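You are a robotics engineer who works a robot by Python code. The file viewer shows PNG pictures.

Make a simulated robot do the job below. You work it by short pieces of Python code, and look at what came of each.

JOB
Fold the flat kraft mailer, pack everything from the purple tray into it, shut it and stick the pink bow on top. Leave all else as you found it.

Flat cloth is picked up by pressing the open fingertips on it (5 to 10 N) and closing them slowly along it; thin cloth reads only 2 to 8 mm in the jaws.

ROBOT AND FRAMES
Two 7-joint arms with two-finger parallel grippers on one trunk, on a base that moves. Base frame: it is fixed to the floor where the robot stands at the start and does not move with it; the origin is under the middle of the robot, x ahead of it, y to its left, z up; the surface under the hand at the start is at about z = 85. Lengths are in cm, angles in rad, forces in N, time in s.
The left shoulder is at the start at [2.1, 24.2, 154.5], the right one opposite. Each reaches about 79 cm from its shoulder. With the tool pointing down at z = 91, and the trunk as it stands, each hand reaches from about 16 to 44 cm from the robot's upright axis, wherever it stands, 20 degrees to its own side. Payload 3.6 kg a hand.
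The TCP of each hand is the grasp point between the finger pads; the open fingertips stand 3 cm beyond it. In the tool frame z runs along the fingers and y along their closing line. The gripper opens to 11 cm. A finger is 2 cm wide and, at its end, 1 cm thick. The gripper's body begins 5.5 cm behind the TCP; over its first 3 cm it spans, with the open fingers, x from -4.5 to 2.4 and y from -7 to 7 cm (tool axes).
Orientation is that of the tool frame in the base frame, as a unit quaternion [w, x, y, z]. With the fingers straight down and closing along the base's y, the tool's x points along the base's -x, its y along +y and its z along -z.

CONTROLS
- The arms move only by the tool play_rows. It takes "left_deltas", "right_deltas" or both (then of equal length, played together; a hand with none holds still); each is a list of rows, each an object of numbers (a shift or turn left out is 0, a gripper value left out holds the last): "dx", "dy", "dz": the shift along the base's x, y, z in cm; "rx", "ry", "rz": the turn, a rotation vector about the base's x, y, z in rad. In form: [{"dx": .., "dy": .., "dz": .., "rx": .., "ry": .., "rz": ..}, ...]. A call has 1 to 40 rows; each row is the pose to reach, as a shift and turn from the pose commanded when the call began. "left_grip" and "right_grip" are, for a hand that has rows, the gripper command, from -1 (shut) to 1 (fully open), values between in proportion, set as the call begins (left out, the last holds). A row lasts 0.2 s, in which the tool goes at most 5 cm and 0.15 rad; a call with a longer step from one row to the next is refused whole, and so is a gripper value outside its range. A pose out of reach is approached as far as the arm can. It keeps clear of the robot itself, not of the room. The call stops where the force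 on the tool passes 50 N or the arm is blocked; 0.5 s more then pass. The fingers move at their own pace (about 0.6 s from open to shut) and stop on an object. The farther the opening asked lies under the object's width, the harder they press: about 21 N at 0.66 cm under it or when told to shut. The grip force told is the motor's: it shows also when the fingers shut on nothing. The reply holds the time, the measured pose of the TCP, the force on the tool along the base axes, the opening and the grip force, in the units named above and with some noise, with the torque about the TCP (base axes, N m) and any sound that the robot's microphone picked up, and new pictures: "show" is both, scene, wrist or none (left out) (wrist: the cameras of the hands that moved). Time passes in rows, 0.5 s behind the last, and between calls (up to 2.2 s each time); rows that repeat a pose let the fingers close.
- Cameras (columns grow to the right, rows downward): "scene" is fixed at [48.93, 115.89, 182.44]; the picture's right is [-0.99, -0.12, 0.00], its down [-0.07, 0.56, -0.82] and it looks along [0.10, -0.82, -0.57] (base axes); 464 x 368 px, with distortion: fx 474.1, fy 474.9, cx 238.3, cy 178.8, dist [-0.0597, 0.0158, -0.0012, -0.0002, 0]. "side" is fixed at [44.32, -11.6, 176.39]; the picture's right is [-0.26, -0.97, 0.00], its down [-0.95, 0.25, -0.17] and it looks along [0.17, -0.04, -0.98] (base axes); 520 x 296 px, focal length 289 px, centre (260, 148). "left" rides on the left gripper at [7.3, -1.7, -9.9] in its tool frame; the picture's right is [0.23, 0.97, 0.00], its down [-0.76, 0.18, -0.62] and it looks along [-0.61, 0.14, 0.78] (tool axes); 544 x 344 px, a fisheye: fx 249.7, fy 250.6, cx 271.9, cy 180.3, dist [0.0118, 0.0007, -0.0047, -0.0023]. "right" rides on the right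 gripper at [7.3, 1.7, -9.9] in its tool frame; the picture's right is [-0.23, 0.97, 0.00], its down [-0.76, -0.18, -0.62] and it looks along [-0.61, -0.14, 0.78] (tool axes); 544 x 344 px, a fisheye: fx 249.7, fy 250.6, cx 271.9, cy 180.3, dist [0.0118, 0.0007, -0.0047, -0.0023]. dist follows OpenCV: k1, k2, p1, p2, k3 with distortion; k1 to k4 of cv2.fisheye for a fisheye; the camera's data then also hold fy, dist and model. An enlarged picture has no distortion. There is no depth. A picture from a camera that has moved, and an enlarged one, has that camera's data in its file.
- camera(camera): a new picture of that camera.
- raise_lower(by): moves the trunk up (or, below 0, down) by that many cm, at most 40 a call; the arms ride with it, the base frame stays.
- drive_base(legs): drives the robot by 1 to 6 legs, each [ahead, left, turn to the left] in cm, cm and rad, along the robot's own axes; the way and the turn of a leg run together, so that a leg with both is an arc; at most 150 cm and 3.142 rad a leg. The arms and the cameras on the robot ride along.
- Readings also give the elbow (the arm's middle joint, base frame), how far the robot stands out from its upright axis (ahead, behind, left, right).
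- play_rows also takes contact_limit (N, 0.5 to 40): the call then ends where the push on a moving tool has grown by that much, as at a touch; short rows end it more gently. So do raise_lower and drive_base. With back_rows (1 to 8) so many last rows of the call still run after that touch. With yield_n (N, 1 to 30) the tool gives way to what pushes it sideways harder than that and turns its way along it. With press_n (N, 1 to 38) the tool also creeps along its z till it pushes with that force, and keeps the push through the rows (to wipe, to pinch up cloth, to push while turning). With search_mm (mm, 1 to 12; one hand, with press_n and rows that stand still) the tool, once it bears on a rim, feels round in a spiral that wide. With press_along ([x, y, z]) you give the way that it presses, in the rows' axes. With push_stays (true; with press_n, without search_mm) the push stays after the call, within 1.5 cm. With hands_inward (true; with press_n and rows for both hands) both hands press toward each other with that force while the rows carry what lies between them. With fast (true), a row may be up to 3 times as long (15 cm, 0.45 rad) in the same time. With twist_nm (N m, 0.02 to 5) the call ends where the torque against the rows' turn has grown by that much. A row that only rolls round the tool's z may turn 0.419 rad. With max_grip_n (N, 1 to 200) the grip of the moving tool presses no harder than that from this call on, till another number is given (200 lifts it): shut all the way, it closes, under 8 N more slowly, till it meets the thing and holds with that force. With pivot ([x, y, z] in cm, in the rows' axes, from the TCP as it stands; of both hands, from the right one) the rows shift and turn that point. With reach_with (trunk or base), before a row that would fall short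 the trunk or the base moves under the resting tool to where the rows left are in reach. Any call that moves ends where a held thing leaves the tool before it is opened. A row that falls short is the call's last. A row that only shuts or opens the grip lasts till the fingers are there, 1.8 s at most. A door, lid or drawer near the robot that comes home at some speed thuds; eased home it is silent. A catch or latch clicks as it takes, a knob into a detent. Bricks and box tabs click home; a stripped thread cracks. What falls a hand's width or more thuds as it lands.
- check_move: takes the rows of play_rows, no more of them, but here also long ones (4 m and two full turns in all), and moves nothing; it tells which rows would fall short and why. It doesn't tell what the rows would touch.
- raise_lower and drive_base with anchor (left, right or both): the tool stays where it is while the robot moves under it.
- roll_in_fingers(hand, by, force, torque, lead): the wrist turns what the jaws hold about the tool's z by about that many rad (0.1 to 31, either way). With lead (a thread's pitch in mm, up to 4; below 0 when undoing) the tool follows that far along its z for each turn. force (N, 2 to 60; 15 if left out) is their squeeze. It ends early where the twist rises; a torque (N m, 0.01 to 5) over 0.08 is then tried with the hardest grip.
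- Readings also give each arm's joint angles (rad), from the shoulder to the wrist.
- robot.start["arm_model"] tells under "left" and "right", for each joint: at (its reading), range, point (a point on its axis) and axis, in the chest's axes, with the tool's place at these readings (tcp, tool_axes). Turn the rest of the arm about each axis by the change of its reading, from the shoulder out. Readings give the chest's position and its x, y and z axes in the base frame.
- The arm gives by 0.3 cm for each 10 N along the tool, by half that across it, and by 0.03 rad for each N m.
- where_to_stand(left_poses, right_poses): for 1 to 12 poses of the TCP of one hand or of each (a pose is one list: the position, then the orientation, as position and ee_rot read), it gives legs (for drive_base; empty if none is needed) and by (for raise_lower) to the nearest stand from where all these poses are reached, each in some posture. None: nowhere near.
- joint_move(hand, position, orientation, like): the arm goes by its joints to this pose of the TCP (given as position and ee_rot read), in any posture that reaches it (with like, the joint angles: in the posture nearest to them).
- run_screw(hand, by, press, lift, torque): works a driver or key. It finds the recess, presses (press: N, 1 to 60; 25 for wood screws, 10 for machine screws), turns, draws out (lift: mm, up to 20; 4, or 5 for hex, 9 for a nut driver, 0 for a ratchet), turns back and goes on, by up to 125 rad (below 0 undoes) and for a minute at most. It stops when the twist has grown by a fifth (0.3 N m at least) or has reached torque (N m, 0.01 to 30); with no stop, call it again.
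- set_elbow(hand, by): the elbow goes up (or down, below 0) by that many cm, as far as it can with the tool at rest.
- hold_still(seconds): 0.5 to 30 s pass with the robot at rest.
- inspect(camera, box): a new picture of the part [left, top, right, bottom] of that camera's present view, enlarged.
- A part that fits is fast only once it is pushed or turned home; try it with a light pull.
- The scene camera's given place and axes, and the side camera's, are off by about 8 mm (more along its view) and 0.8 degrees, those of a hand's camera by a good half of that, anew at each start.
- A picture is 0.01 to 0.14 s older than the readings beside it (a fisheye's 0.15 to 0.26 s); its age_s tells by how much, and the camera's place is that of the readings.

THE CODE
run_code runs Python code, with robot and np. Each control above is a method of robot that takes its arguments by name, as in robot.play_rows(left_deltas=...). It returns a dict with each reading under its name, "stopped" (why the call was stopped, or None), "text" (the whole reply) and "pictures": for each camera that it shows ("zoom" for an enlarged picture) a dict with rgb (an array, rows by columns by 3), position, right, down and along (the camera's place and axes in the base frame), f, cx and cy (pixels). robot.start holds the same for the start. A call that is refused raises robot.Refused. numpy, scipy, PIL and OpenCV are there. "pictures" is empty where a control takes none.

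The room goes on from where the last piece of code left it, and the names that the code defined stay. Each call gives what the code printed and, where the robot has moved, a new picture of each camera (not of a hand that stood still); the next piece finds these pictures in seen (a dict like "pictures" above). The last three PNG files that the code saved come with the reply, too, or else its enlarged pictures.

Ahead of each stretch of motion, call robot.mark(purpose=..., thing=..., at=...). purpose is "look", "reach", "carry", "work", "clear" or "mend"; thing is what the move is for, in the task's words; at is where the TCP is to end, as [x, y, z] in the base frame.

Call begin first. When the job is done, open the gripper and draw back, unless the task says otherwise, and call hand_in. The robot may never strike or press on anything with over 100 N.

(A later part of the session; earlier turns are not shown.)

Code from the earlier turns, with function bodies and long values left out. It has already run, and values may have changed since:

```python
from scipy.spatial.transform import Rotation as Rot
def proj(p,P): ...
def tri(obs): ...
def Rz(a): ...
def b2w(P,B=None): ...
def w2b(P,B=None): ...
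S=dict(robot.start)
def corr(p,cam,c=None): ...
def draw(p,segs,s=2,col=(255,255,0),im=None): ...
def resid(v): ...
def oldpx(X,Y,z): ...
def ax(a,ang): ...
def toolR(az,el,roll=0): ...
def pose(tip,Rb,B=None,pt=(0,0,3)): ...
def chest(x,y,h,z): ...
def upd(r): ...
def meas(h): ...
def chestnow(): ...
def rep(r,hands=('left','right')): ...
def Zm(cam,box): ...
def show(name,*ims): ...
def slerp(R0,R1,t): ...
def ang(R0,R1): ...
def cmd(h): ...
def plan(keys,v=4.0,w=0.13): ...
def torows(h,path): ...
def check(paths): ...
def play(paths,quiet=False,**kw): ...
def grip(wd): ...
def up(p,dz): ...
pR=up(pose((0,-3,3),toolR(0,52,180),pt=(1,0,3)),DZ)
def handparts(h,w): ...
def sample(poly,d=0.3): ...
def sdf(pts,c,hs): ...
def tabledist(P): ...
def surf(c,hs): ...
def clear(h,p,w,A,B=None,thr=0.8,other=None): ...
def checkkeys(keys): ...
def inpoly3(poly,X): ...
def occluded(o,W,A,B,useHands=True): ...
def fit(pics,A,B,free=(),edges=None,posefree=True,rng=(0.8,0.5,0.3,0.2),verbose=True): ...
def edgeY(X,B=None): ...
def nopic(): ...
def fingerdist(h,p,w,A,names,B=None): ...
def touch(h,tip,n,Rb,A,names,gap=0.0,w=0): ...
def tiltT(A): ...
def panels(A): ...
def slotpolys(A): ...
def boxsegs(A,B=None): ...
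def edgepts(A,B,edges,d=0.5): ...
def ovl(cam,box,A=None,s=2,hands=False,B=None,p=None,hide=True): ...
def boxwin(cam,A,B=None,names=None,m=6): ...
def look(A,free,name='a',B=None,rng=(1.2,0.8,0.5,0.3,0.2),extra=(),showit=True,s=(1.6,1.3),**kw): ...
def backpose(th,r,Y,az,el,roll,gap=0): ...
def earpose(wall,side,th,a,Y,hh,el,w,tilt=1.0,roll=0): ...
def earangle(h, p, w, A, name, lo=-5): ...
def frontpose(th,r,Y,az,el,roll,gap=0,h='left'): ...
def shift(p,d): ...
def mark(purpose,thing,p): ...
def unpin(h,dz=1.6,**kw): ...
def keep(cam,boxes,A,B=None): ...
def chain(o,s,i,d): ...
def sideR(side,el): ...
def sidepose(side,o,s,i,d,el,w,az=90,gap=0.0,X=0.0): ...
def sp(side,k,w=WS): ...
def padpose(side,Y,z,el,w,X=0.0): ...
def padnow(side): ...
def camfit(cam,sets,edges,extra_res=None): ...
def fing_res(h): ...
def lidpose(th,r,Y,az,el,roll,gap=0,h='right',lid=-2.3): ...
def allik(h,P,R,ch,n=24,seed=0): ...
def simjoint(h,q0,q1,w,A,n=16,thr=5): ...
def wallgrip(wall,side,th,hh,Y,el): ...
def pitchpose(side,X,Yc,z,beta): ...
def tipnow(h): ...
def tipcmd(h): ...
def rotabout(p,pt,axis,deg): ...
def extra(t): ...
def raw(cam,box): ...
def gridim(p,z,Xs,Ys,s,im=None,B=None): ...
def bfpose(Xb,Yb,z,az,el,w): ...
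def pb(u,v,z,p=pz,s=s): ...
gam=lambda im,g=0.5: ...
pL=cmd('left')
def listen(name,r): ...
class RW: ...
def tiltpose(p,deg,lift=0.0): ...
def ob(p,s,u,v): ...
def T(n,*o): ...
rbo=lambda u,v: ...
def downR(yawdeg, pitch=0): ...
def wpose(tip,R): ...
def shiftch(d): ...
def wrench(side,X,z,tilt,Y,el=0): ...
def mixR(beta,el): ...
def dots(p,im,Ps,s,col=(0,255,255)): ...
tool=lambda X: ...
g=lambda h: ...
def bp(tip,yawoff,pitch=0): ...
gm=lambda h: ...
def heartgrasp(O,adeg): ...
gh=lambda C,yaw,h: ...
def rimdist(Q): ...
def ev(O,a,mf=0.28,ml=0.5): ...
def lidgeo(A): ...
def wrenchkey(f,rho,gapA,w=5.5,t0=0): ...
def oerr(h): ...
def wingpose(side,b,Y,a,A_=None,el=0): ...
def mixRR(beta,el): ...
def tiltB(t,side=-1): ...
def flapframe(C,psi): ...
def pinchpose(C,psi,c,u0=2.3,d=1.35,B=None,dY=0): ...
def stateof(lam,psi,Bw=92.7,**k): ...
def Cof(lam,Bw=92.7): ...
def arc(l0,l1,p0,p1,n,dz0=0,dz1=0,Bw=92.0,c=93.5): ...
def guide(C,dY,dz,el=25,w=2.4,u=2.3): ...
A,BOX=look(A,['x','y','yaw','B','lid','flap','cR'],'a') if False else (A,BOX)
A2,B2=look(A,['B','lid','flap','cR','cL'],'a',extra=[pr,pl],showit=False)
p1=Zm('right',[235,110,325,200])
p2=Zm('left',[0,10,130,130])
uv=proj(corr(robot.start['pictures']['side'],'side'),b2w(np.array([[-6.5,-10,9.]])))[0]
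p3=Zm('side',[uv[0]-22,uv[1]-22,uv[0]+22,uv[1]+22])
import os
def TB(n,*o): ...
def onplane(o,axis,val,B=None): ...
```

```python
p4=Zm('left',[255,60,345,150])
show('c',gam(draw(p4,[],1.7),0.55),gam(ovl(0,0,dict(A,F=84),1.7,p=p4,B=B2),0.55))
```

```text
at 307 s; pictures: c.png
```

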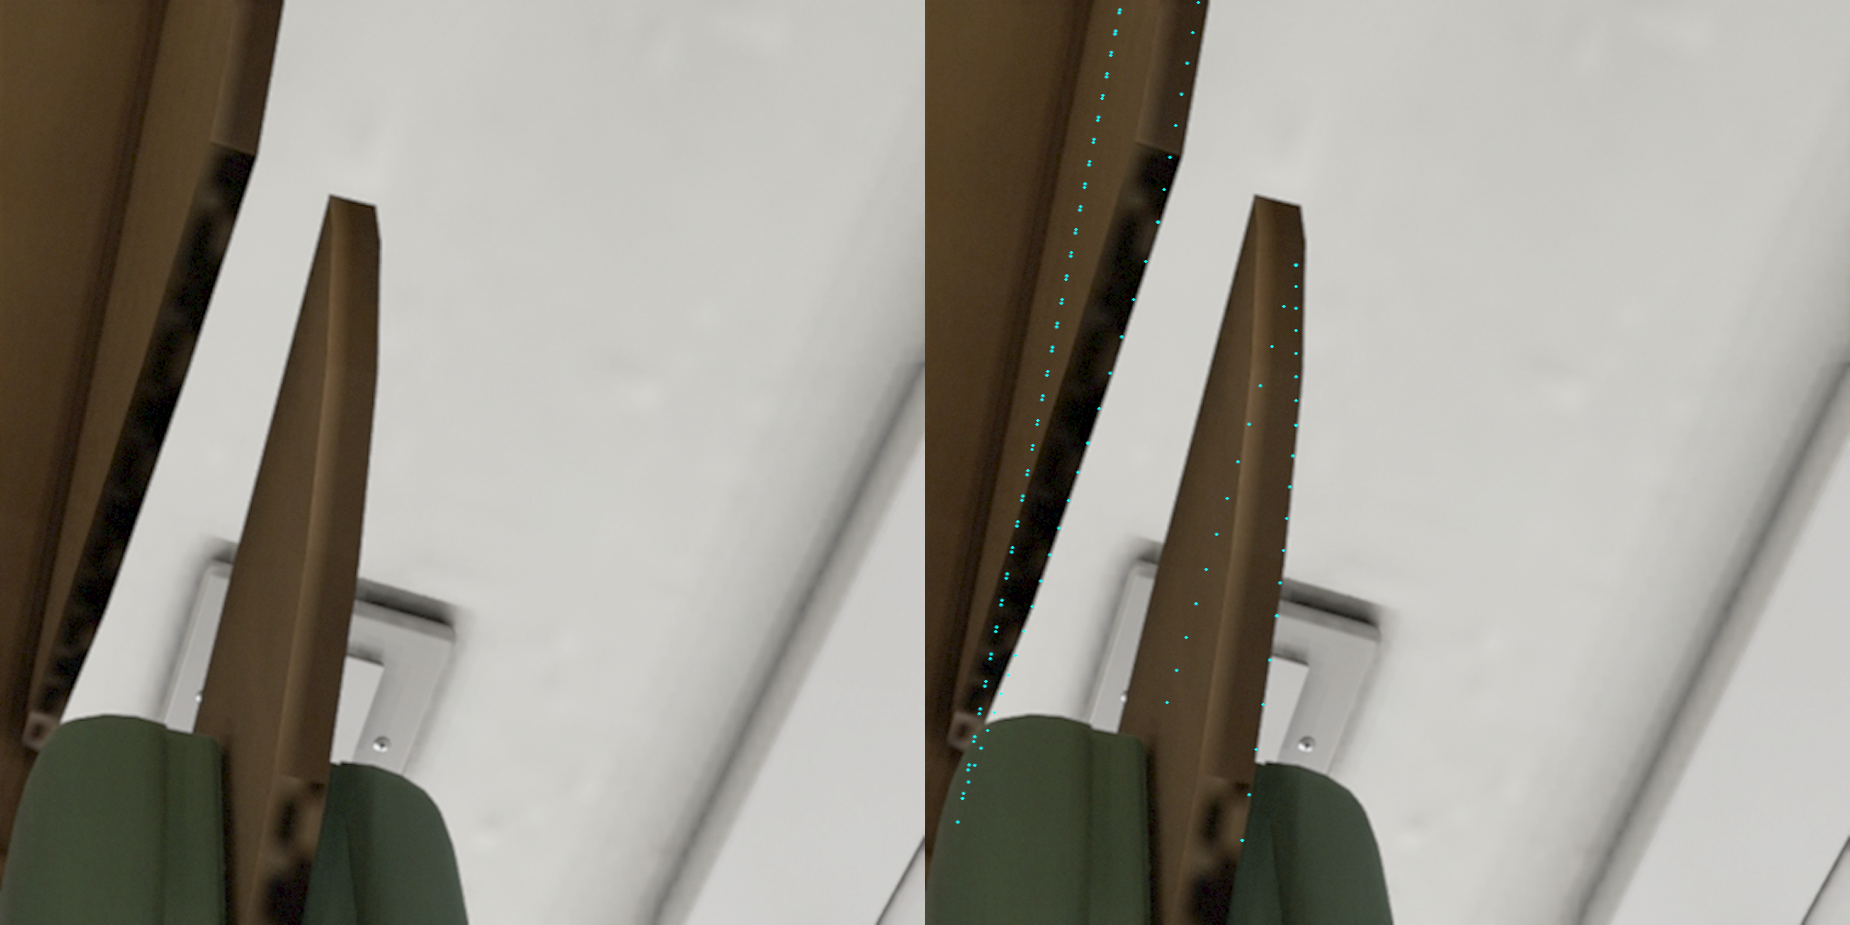

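```python
p4=Zm('left',[260,10,350,100])
show('c',gam(draw(p4,[],1.5),0.5),gam(ovl(0,0,dict(A,F=84),1.5,p=p4,B=B2),0.55))
```

```text
at 307 s; pictures: c.png
```

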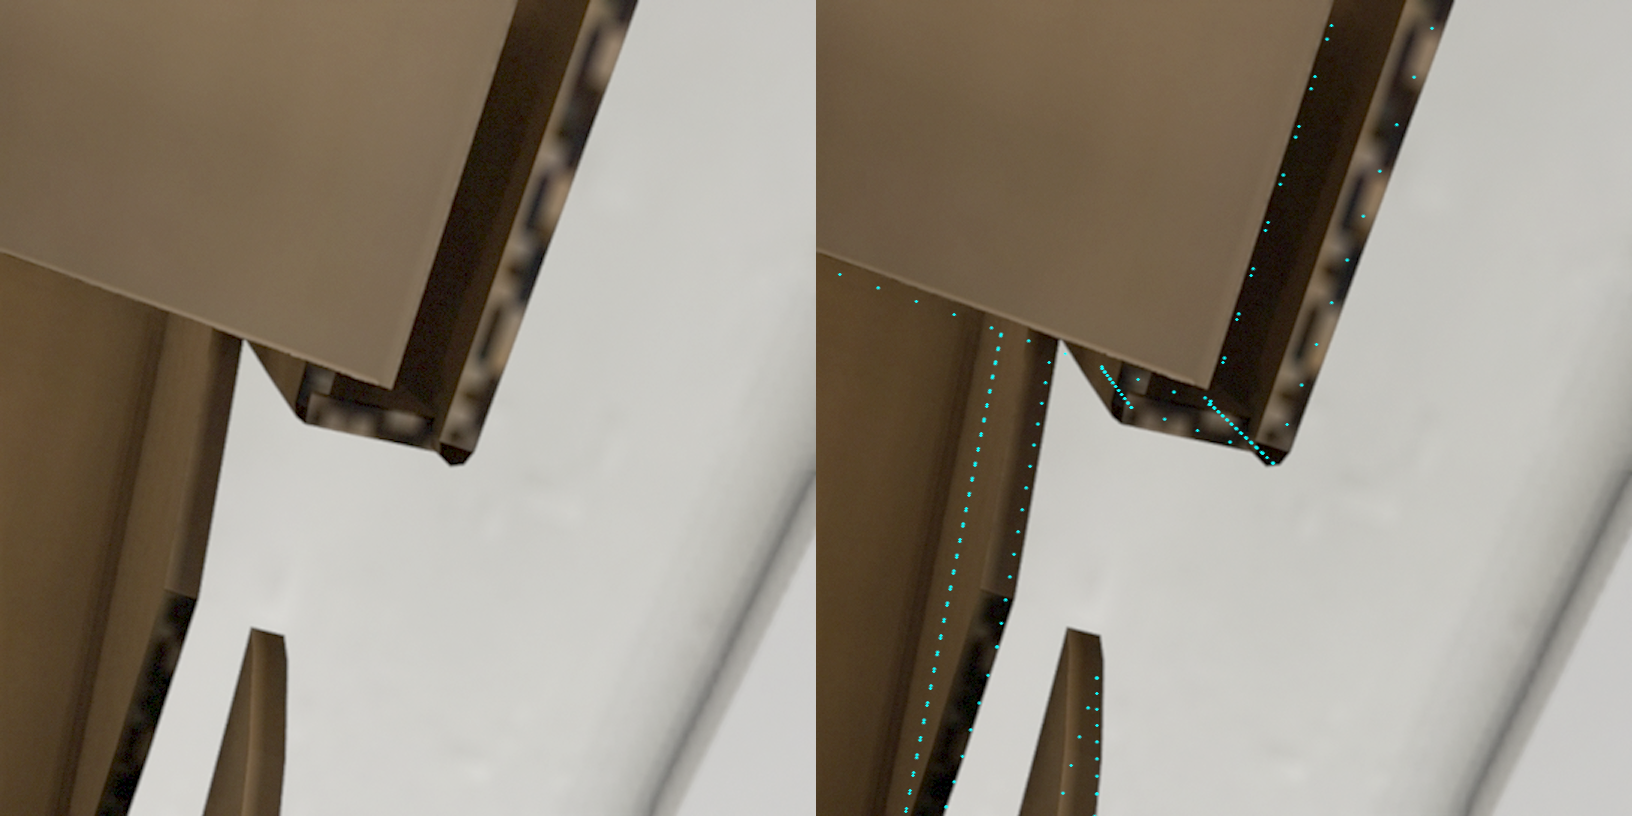

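```python
for n,uv,X in (('tip inner',(251,627),-5.0),('tip outer',(284,635),-5.0),('wall inner top',(441,442),-6.35),('wall outer top',(473,452),-6.35),('front corner',(393,388),-6.85),('strip inner top',(305,422),-5.95),('strip under at wall',(437,418),-5.95)):
    print(n,onplane(ob(p4,1.5,*uv),0,X,B2).round(2))
P,R=meas('left'); print(tipnow('left'), (R.T@Rz(BOX['yaw'])).T.round(3), np.array(S['left_contact_force'])@Rz(BOX['yaw']))
Pc,Rc=cmd('left'); print(w2b(Pc+3*Rc[:,2]), (Rc.T@Rz(BOX['yaw'])).T.round(3))
print([k for k in S.keys()])
```

```text
tip inner [-5.    9.32  7.62]
tip outer [-5.    9.59  7.6 ]
wall inner top [-6.35  9.99  5.88]
wall outer top [-6.35 10.23  5.87]
front corner [-6.85  9.48  5.65]
strip inner top [-5.95  9.12  6.06]
strip under at wall [-5.95  9.99  5.78]
[-7.006  9.909 11.156] [[-0.034 -0.008  0.999]
 [-0.066  0.998  0.006]
 [-0.997 -0.066 -0.035]] [-0.912  2.22   1.2  ]
[-6.788  9.838 11.027] [[-0.034 -0.009  0.999]
 [-0.061  0.998  0.007]
 [-0.998 -0.061 -0.035]]
['stopped', 'text', 'time_s', 'left_position', 'left_ee_rot', 'left_contact_force', 'left_torque', 'left_grip_width', 'left_finger_force', 'left_joint angles', 'left_elbow', 'right_position', 'right_ee_rot', 'right_contact_force', 'right_torque', 'right_grip_width', 'right_finger_force', 'right_joint angles', 'right_elbow', 'trunk travel left (down, up)', 'robot x, y, heading', 'stands out', 'chest position', 'chest axes', 'pictures', 'arm_model', "left joints allow a turn about the tool's z of", "right joints allow a turn about the tool's z of", 'right hand out of reach, approached as far as the arm can', 'stopped in row 11 (right hand)', 'right_still pressing with', 'left_mean force', 'right_mean force', 'stopped in row 5 (left hand)', 'stopped in row 8 (left hand)', 'stopped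 in row 11 (left hand)', 'left_still pressing with', 'heard', 'stopped in row 3 (right hand)']
at 307 s; pictures: none, as the robot has not moved
```

```python
BOX=B2; A.update(F=84,B=90.4,lid=57.1,flap=33.5,cR=88,cL=94)
def rigid(p,C0,dC,dpsi,dY=0,roll=0,rollY=9.83):
    """move a pose with the flap: about crease C0 (X,z) by dpsi, shift dC; roll: about the left ear's crease (deg, + unfolds)"""
    Rw=Rz(BOX['yaw']); P=w2b(p[0]); R=Rw.T@p[1]
    if roll:
        O=np.array([C0[0],rollY,C0[1]]); Q=Rot.from_rotvec(np.radians(roll)*R[:,2]).as_matrix(); P=O+Q@(P-O); R=Q@R
    O=np.array([C0[0],0,C0[1]]); Q=Rot.from_rotvec([0,-np.radians(dpsi),0]).as_matrix()
    P=O+Q@(P-O)+[dC[0],dY,dC[1]]; R=Q@R
    return (b2w(P),Rw@R)
C0=np.array([-4.5,12.7])
kl=rigid(cmd('left'),C0,(-0.85,-1.1),-4.5,roll=3.5); kr=rigid(cmd('right'),C0,(-0.85,-1.1),-4.5,dY=0.14)
for h,k in (('left',kl),('right',kr)): print(h,w2b(k[0]+3*k[1][:,2]).round(2),(Rz(BOX['yaw']).T@k[1]).round(3))
A1=stateof(26.7,-3.5,92.4,cL=90.3,cR=90.3)
print(clear('left',kl,0.25,A1)); print(clear('right',kr,2.4,A1))
pp=plan({'left':[kl],'right':[kr]},v=0.4,w=0.03); print(len(pp['left'])); check(pp)
print(np.array(S['left_torque'])@Rz(BOX['yaw']))
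```

```text
left [-7.66  9.95 10.11] [[-0.113 -0.009  0.994]
 [-0.     1.     0.009]
 [-0.994  0.001 -0.113]]
right [ -7.94 -10.86   7.06] [[-0.997  0.07  -0.035]
 [-0.002  0.423  0.906]
 [ 0.078  0.904 -0.421]]
tip/cL -0.08 fin/cL -0.06 fin/flap 0.25 tip/flap 0.43
tip/cR -0.03
4
every row is in reach
[ 0.019 -0.176 -0.04 ]
at 307 s; pictures: scene, side
```

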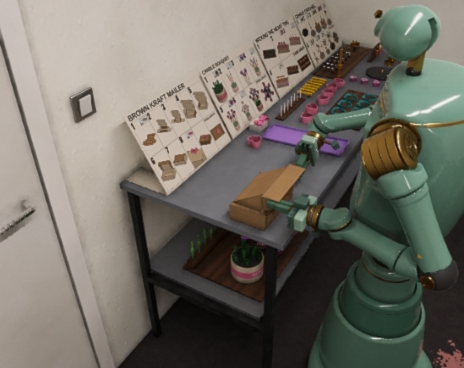

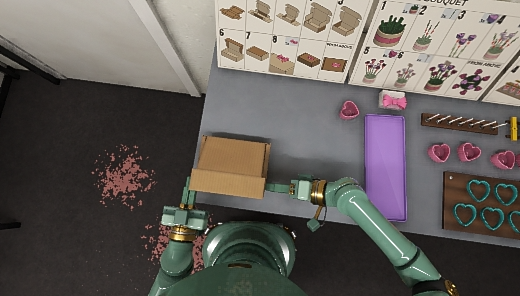

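```python
mark('work','mailer flap ears into the side slots',kl)
r=play(pp)
def views(name='c'):
    global pL,pR,pS,pLR
    pL=Zm('left',[255,35,345,125]); pR=Zm('right',[235,110,325,200])
    uv=proj(corr(robot.start['pictures']['side'],'side'),b2w(np.array([[-6.5,-10,7.]])))[0]
    pS=Zm('side',[uv[0]-22,uv[1]-22,uv[0]+22,uv[1]+22]); pLR=Zm('left',[0,0,130,130])
    show(name,gam(draw(pL,[],1.5),0.5),gam(draw(pR,[],1.5),0.7))
    show(name+'2',gam(draw(pS,[],2),0.7),gam(draw(pLR,[],1.2),0.5))
views()
print(oerr('left'),oerr('right'),np.array(S['left_torque'])@Rz(BOX['yaw']))
```

```text
t 308.1 stopped None []
  left tip(box) [-7.63  9.98 10.32] F(box) [0.3 2.2 2.5] w 0.22 q [-0.58  0.16 -0.4   2.26 -1.23 -0.4   1.33] elb [ 13.  32. 101.]
  right tip(box) [ -7.84 -10.88   7.01] F(box) [ 0.5 -2.4 -0.2] w 2.37 q [ 0.25  0.8  -0.7   2.    1.93 -0.96  0.77] elb [ 13. -44. 104.]
(array([0.03, 0.03, 0.21]), array([-0.2,  0.1,  0.1])) (array([ 0.09, -0.02, -0.05]), array([-0.2,  0.1, -0.2])) [ 0.007 -0.148 -0.03 ]
at 308 s; pictures: scene, right, left, side, c.png, c2.png
```

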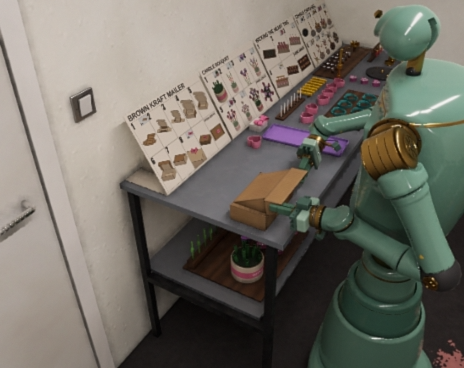

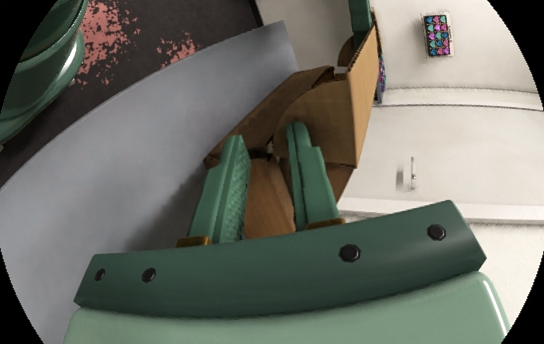

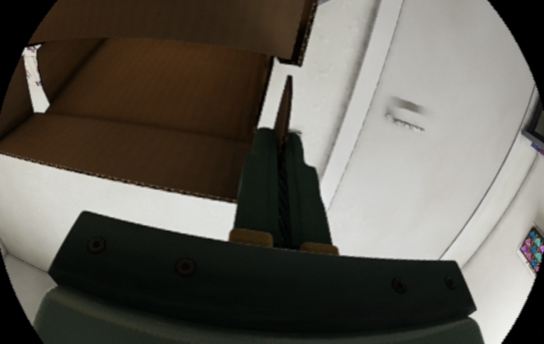

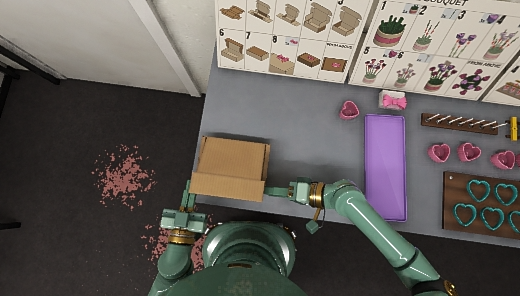

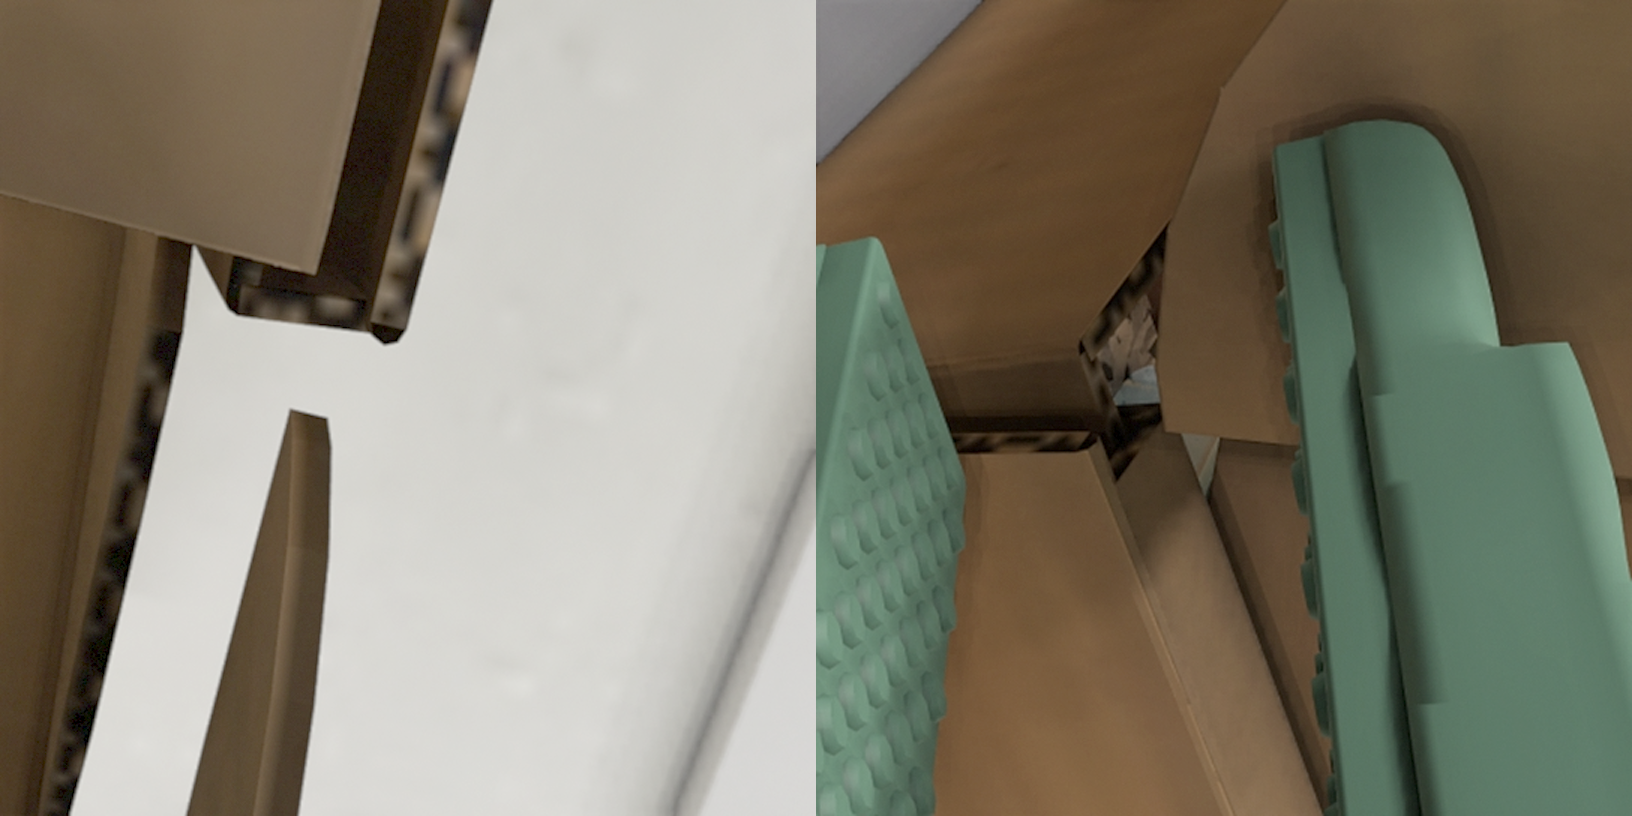

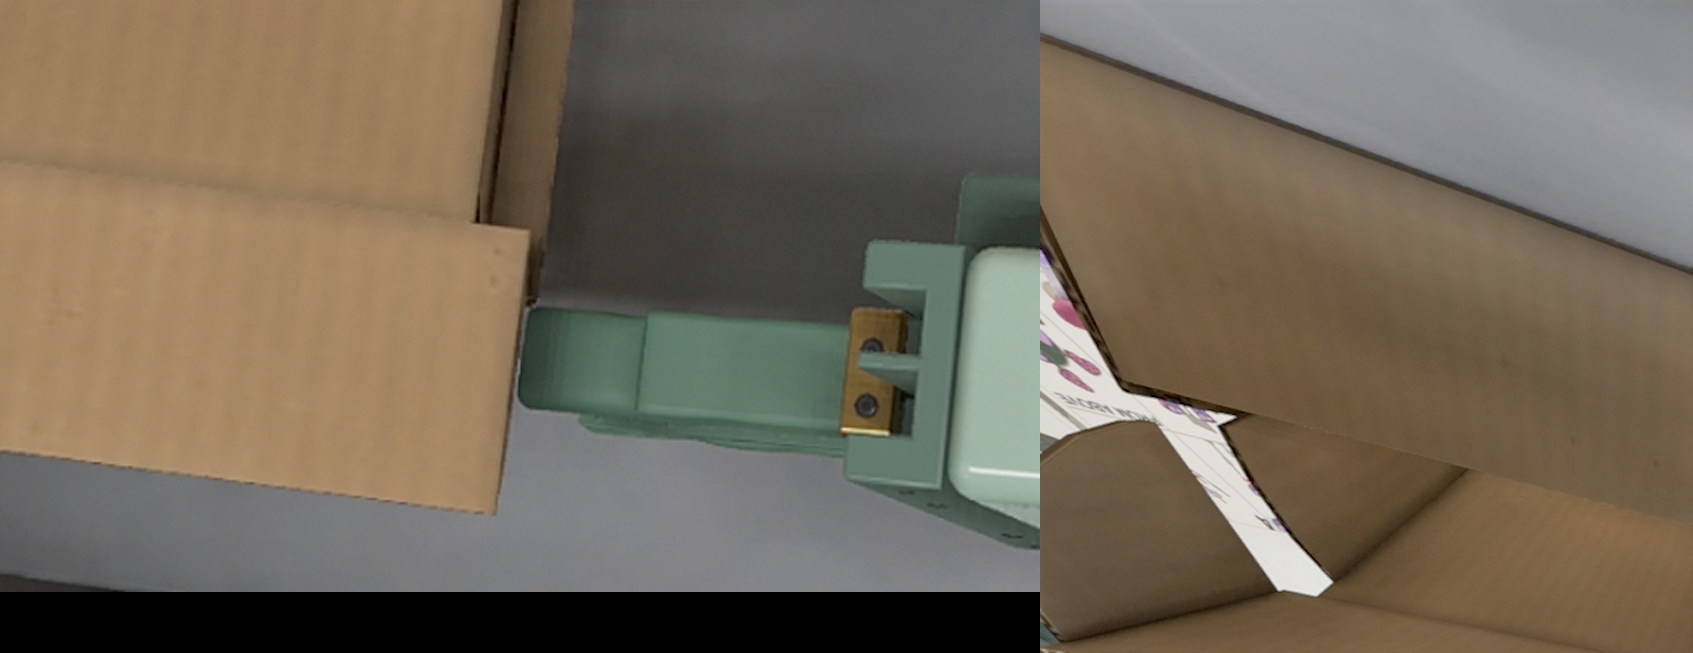

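```python
print('LEFT')
for n,uv,X in (('tip inner',(290,408),-6.1),('tip outer',(328,418),-6.1),('wall inner top',(372,321),-6.35),('wall outer top',(407,329),-6.35),('front corner',(316,273),-6.85),('strip inner top',(238,315),-5.95)):
    print(' ',n,onplane(ob(pL,1.5,*uv),0,X).round(2))
print('RIGHT (right cam)')
for n,uv,Y in (('tip',(1165-816,431),-9.98),('tip',(1165-816,431),-10.1),('wall outer top',(1090-816,451),-10.29),('wall inner top',(1099-816,433),-10.03),('strip end outer',(1116-816,481),-10.1),('strip end inner',(1162-816,405),-9.15),('front corner',(1081-816,345),-9.66)):
    print(' ',n,onplane(ob(pR,1.5,*uv),1,Y).round(2))
print('side')
for n,uv,z in (('flap corner',(529,231),11.65),('free corner',(495,514),12),('wall outer',(541,290),6.0),('wall outer',(575,5),6.0),('flap edge@finger',(522,300),11.7),('finger tip',(519,355),8.9)):
    print(' ',n,onplane(ob(pS,2,*uv),2,z).round(2))
A3,B3=look(A1,['B','lid','flap'],'a',showit=True); print(lidgeo(A3)[1])
```

```text
LEFT
  tip inner [-6.1   9.65  6.42]
  tip outer [-6.1   9.94  6.43]
  wall inner top [-6.35 10.03  5.74]
  wall outer top [-6.35 10.28  5.73]
  front corner [-6.85  9.51  5.51]
  strip inner top [-5.95  9.15  5.94]
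RIGHT (right cam)
  tip [-6.28 -9.98  6.34]
  tip [ -6.36 -10.1    6.43]
  wall outer top [ -6.32 -10.29   5.86]
  wall inner top [ -6.3  -10.03   5.8 ]
  strip end outer [ -5.91 -10.1    5.83]
  strip end inner [-5.94 -9.15  5.8 ]
  front corner [-6.85 -9.66  5.66]
side
  flap corner [-5.28 -9.93 11.65]
  free corner [-10.93  -9.98  12.  ]
  wall outer [ -6.14 -10.39   6.  ]
  wall outer [  0.09 -10.33   6.  ]
  flap edge@finger [-6.67 -9.96 11.7 ]
  finger tip [ -7.67 -10.07   8.9 ]
fit o [57.92 -6.81 85.15] yaw -22.29 {'B': np.float64(91.7), 'lid': np.float64(61.9), 'flap': np.float64(20.9)} n [96, 108] med 0.022
[-5.293 11.539]
at 308 s; pictures: a.png
```

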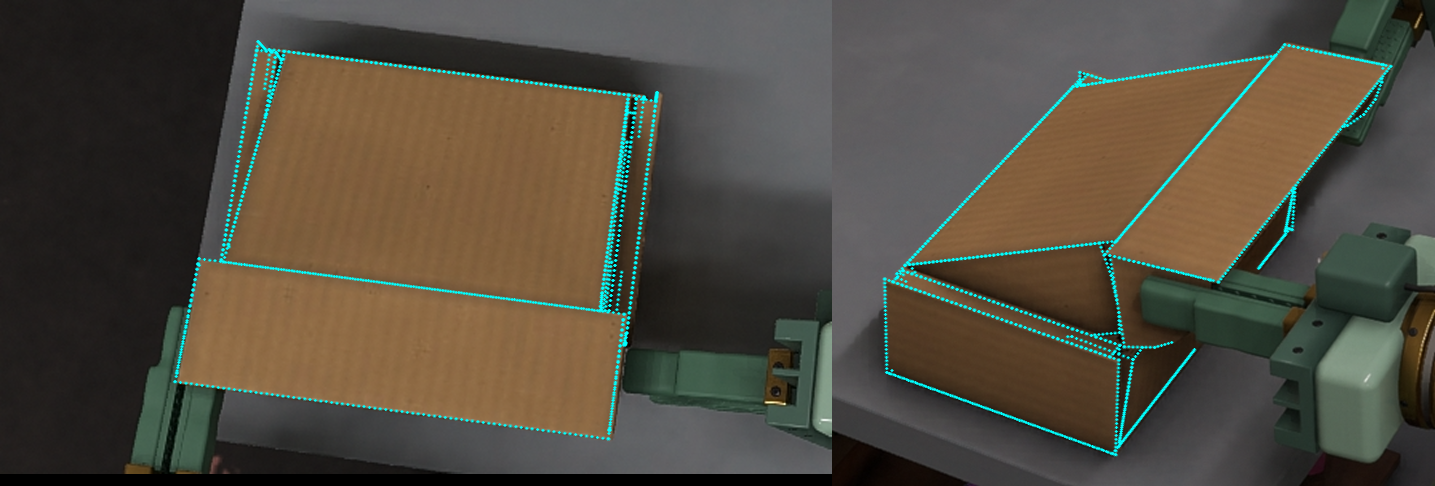

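```python
C0=np.array([-5.3,11.6])
kl=rigid(cmd('left'),C0,(-0.42,-1.15),4.6,roll=0.4); kr=rigid(cmd('right'),C0,(-0.42,-1.15),4.6,dY=0.02)
A1=stateof(21,-0.8,92,cL=90,cR=90.3)
print(clear('left',kl,0.25,A1)); print(clear('right',kr,2.4,A1))
pp=plan({'left':[kl],'right':[kr]},v=0.3,w=0.03); print(len(pp['left']))
mark('work','mailer flap ears into the side slots',kl)
r=play(pp)
views()
print(oerr('left'),oerr('right'),np.array(S['left_torque'])@Rz(BOX['yaw']))
```

```text
tip/cL -0.08 fin/cL -0.06 fin/flap 0.45 tip/flap 0.58
tip/cR -0.07
6
t 309.7 stopped None []
  left tip(box) [-7.96 10.01  9.06] F(box) [0.5 0.3 2. ] w 0.22 q [-0.56  0.21 -0.43  2.15 -1.71 -0.45  1.86] elb [ 14.  34. 100.]
  right tip(box) [ -7.87 -10.89   5.76] F(box) [-0.1 -0.5 -0.5] w 2.38 q [ 0.21  0.79 -0.68  1.99  1.89 -0.92  0.67] elb [ 12. -44. 104.]
(array([-0.01,  0.05,  0.26]), array([-0.4, -0.4, -0.1])) (array([ 0.12, -0.04,  0.06]), array([-0.2,  0.4, -0. ])) [ 0.036 -0.191  0.08 ]
at 310 s; pictures: scene, right, left, side, c.png, c2.png
```

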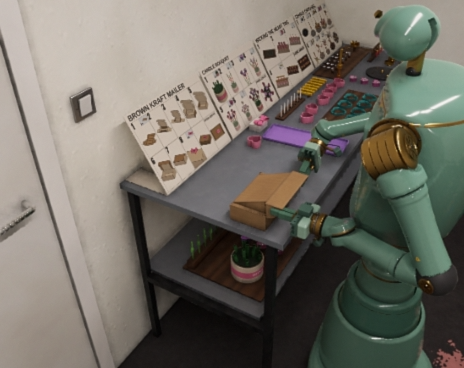

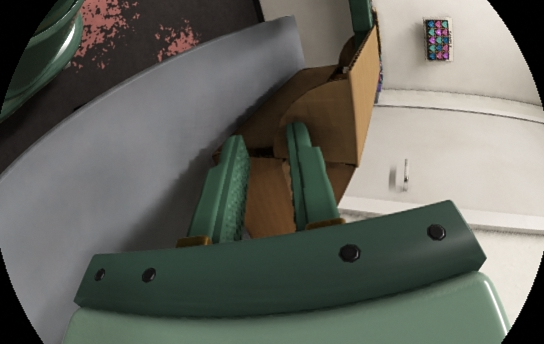

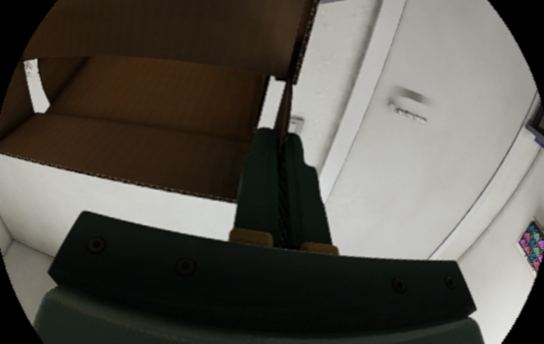

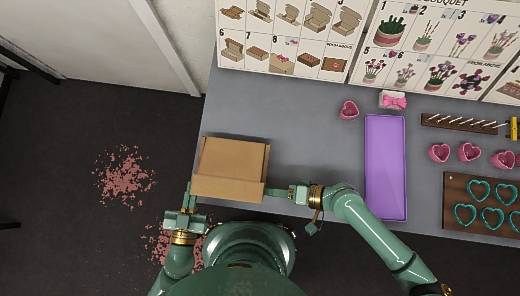

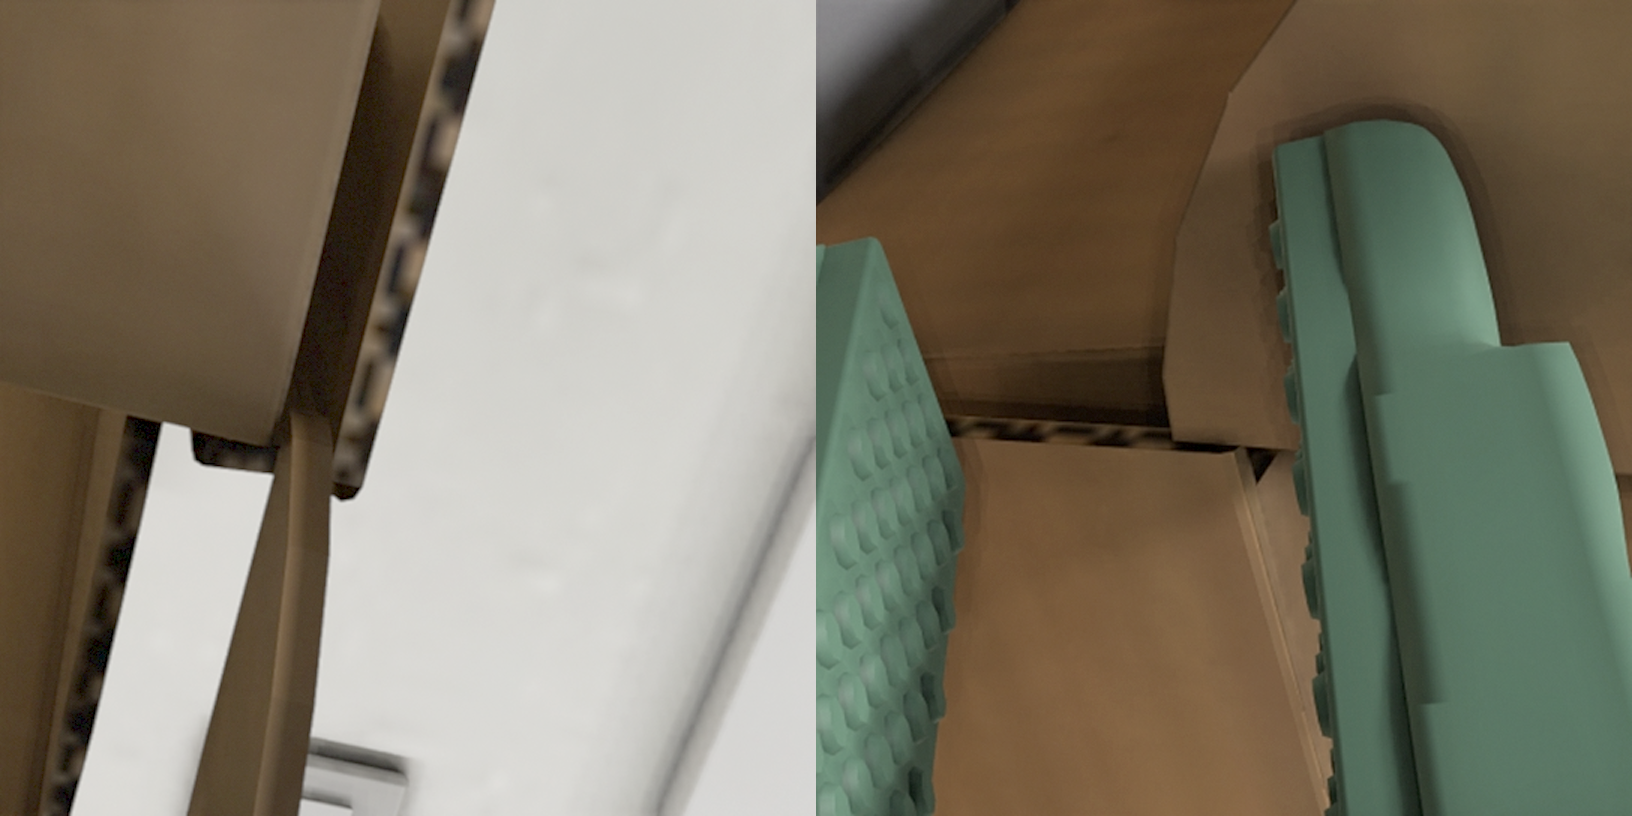

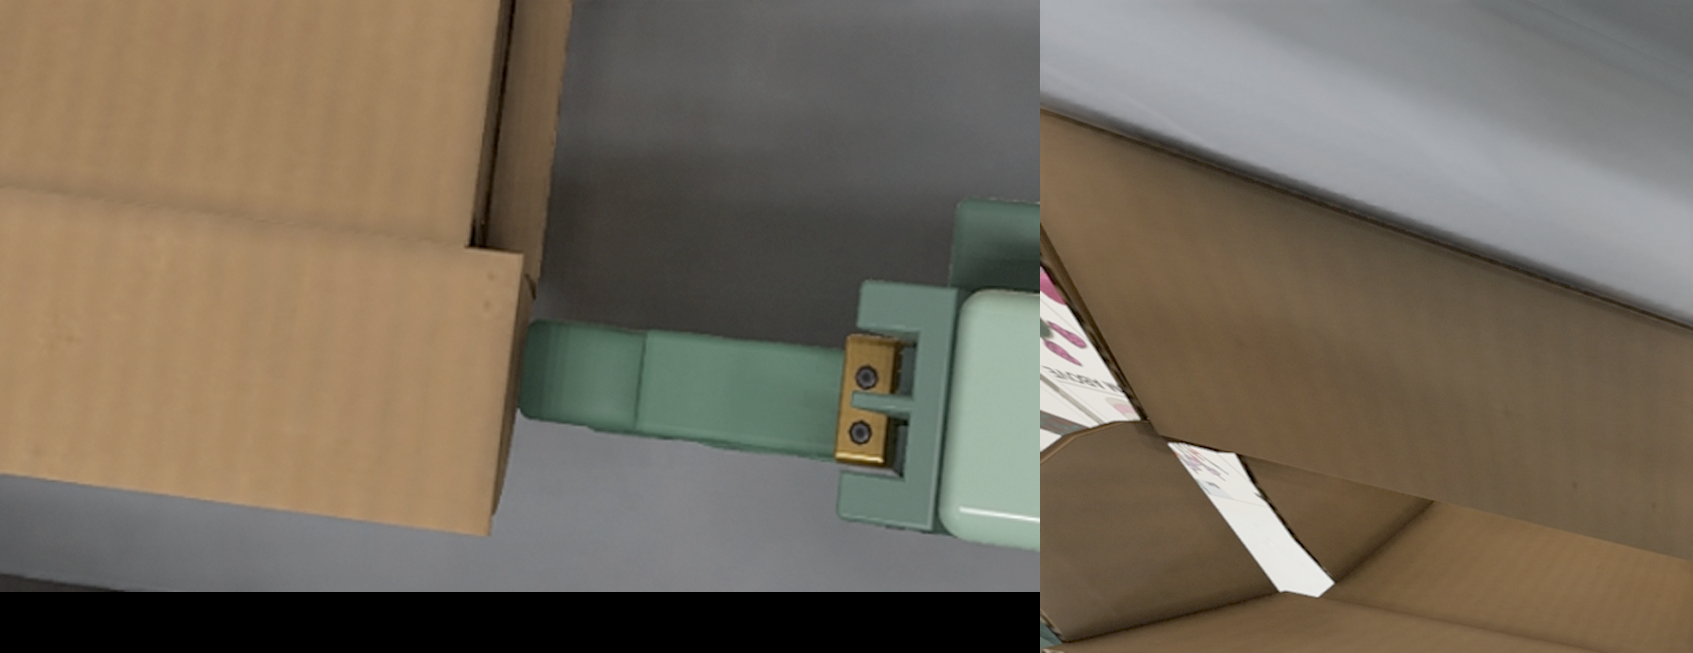

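```python
print('LEFT')
for n,uv,X in (('tip inner',(292,410),-6.3),('tip outer',(330,420),-6.3),('wall inner top',(334,478),-6.35),('wall outer top',(361,486),-6.35),('front corner',(273,447),-6.85),('strip inner top',(198,463),-5.95)):
    print(' ',n,onplane(ob(pL,1.5,*uv),0,X).round(2))
print('RIGHT (right cam)')
for n,uv,Y in (('tip',(1174-816,441),-9.98),('tip',(1174-816,441),-10.1),('tip',(1174-816,441),-10.24),('wall outer top',(1235-816,454),-10.29),('strip end outer',(1257-816,482),-10.1)):
    print(' ',n,onplane(ob(pR,1.5,*uv),1,Y).round(2))
pS2=Zm('side',[uv0-8 for uv0 in proj(corr(robot.start['pictures']['side'],'side'),b2w(np.array([[-6.3,-10,6.]])))[0]]+[uv0+8 for uv0 in proj(corr(robot.start['pictures']['side'],'side'),b2w(np.array([[-6.3,-10,6.]])))[0]])
pR2=Zm('right',[262,138,302,178])
show('c',gam(draw(pS2,[],1.8),0.8),gam(draw(pR2,[],1.3),0.6))
A3,B3=look(A1,['B','lid','flap'],'a',showit=False); print(lidgeo(A3)[1])
```

```text
LEFT
  tip inner [-6.3   9.77  5.4 ]
  tip outer [-6.3  10.05  5.41]
  wall inner top [-6.35 10.18  5.77]
  wall outer top [-6.35 10.38  5.78]
  front corner [-6.85  9.64  5.55]
  strip inner top [-5.95  9.23  5.98]
RIGHT (right cam)
  tip [-6.16 -9.98  5.14]
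  tip [ -6.26 -10.1    5.22]
  tip [ -6.36 -10.24   5.31]
  wall outer top [ -6.32 -10.29   5.82]
  strip end outer [ -5.93 -10.1    5.82]
fit o [57.97 -6.76 85.15] yaw -22.25 {'B': np.float64(92.8), 'lid': np.float64(64.9), 'flap': np.float64(23.4)} n [103, 92] med 0.017
[-5.78  10.703]
at 310 s; pictures: c.png
```

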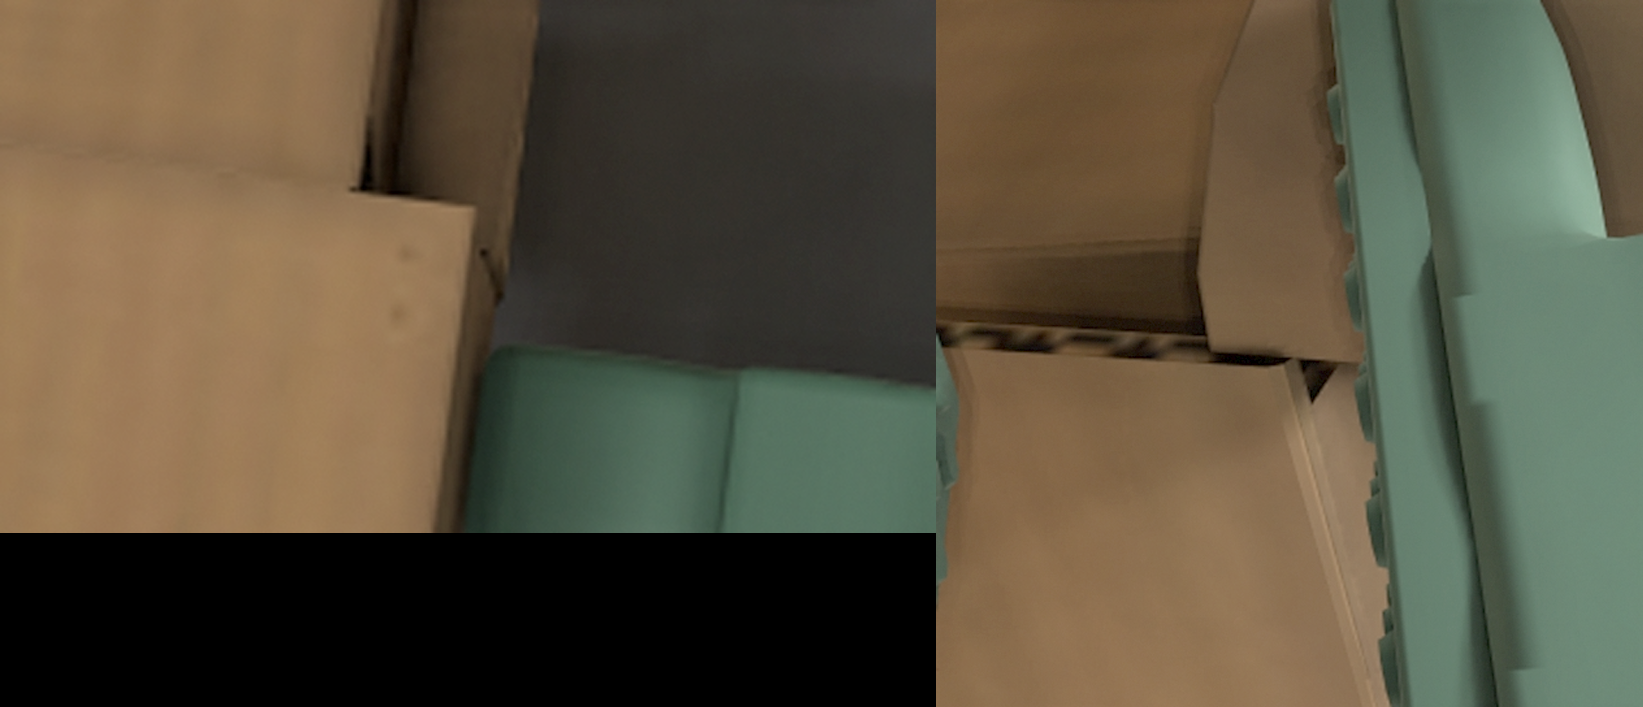

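```python
kr=rigid(cmd('right'),C0,(0,0),0,dY=0.24)
pp=plan({'right':[kr]},v=0.15)
mark('work','right ear of the mailer flap',kr)
r=play(pp)
def views2(name='c'):
    global pS2,pR2,pL
    c=proj(corr(robot.start['pictures']['side'],'side'),b2w(np.array([[-6.3,-10,6.]])))[0]
    pS2=Zm('side',[c[0]-8,c[1]-8,c[0]+8,c[1]+8]); pR2=Zm('right',[255,130,315,190]); pL=Zm('left',[255,35,345,125])
    show(name,gam(draw(pS2,[],1.8),0.8),gam(draw(pR2,[],1.3),0.6)); show(name+'2',gam(draw(pL,[],1.3),0.5))
views2()
print(oerr('left'),oerr('right'),np.array(S['left_contact_force'])@Rz(BOX['yaw']))
```

```text
t 310.2 stopped None []
  right tip(box) [ -7.91 -10.73   5.6 ] F(box) [-0.1 -1.4  0.9] w 2.38 q [ 0.21  0.78 -0.69  1.99  1.88 -0.92  0.67] elb [ 12. -44. 103.]
(array([-0.01,  0.05,  0.26]), array([-0.4, -0.3, -0.1])) (array([ 0.08, -0.13, -0.11]), array([-0. ,  0.3, -0.1])) [-0.937  0.695  2.2  ]
at 310 s; pictures: scene, side, c.png, c2.png
```

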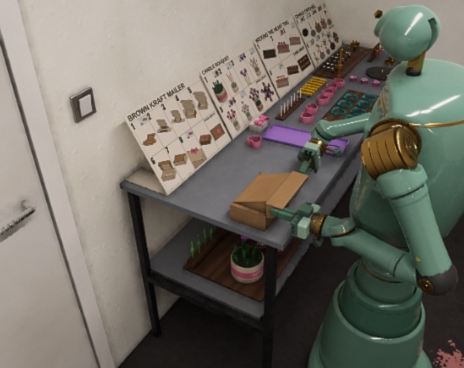

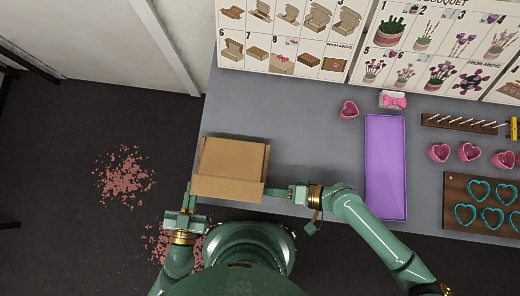

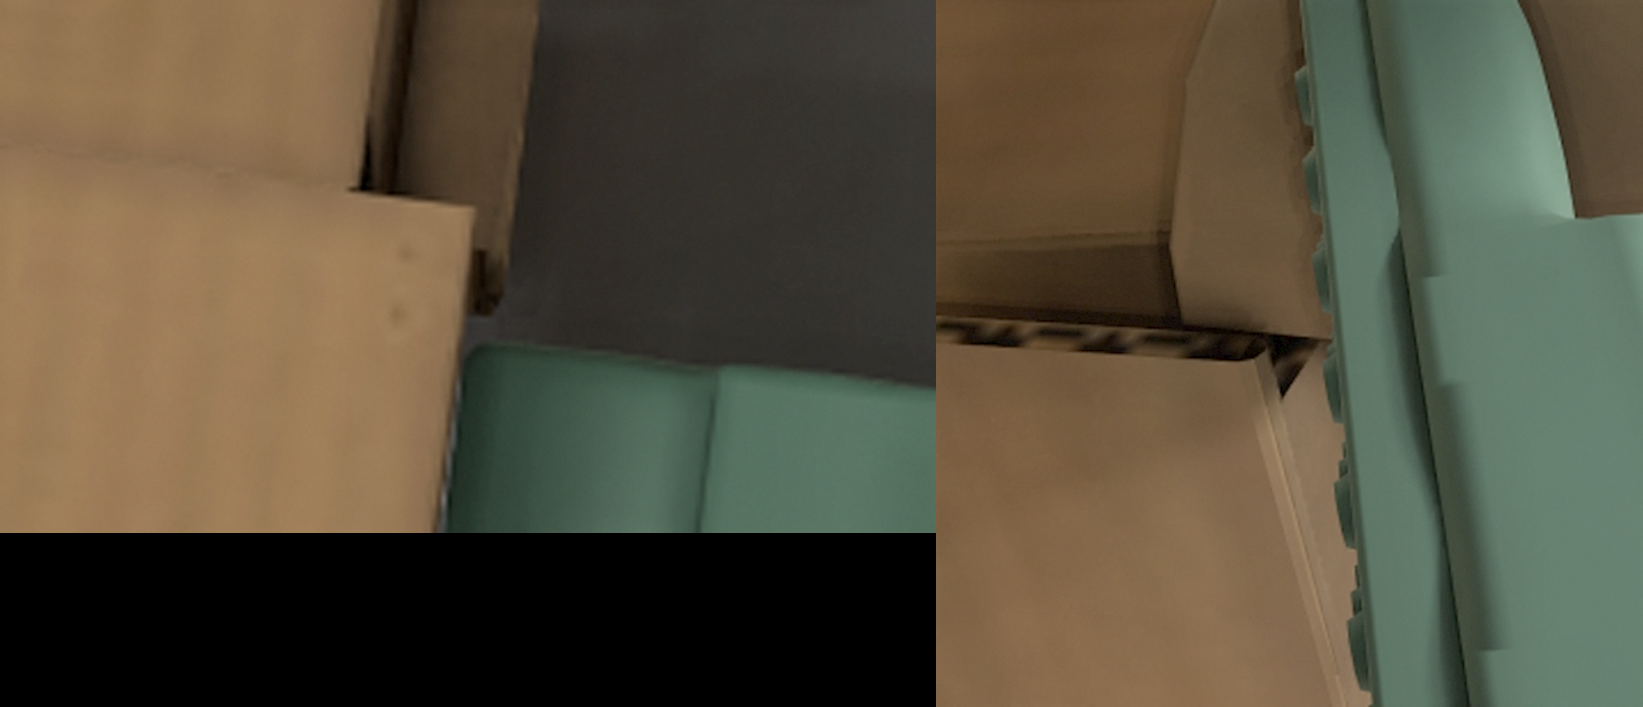

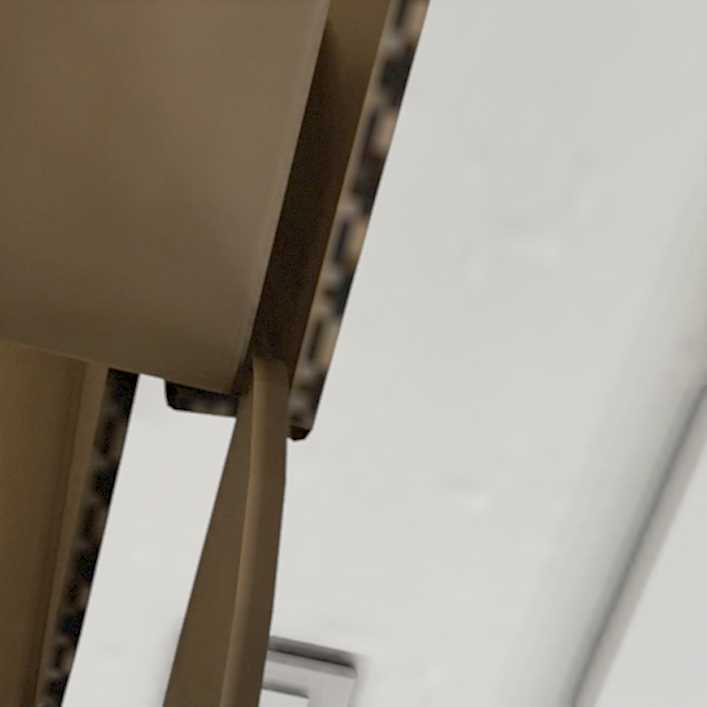

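```python
C0=np.array([-5.75,10.55])
kl=rigid(cmd('left'),C0,(-0.40,-1.15),8); kr=rigid(cmd('right'),C0,(-0.40,-1.15),8)
A1=stateof(16,9,92.5,cL=90,cR=90.3)
print(clear('left',kl,0.25,A1)); print(clear('right',kr,2.4,A1))
pp=plan({'left':[kl],'right':[kr]},v=0.3,w=0.03); print(len(pp['left']))
c=robot.check_move(**{h+'_deltas':torows(h,p) for h,p in pp.items()}); print(c['text'])
if 'every row is in reach' in c['text']:
    mark('work','mailer flap ears into the side slots',kl)
    r=play(pp)
    views2()
    print(oerr('left'),oerr('right'),np.array(S['left_torque'])@Rz(BOX['yaw']))
```

```text
tip/cL -0.08 fin/cL -0.06 fin/flap 0.39 tip/flap 0.57
tip/cR -0.24 tip/F 0.33 tip/eFR 0.34 tip/oR 0.45
7
every row is in reach
t 312.0 stopped None []
  left tip(box) [-8.12 10.09  7.55] F(box) [-1.   2.9  1.8] w 0.22 q [-0.46  0.33 -0.55  1.98 -1.92 -0.74  2.31] elb [ 17.  36. 100.]
  right tip(box) [ -7.59 -10.67   4.25] F(box) [ 0.9 -2.1  0.5] w 2.38 q [ 0.15  0.75 -0.66  1.98  1.82 -0.87  0.51] elb [ 12. -43. 103.]
(array([-0.03,  0.13,  0.21]), array([-0.4, -0. , -0.1])) (array([ 0.1 , -0.07, -0.05]), array([-0.2,  0.2, -0.2])) [ 0.    -0.184 -0.03 ]
at 312 s; pictures: scene, right, left, side, c.png, c2.png
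```

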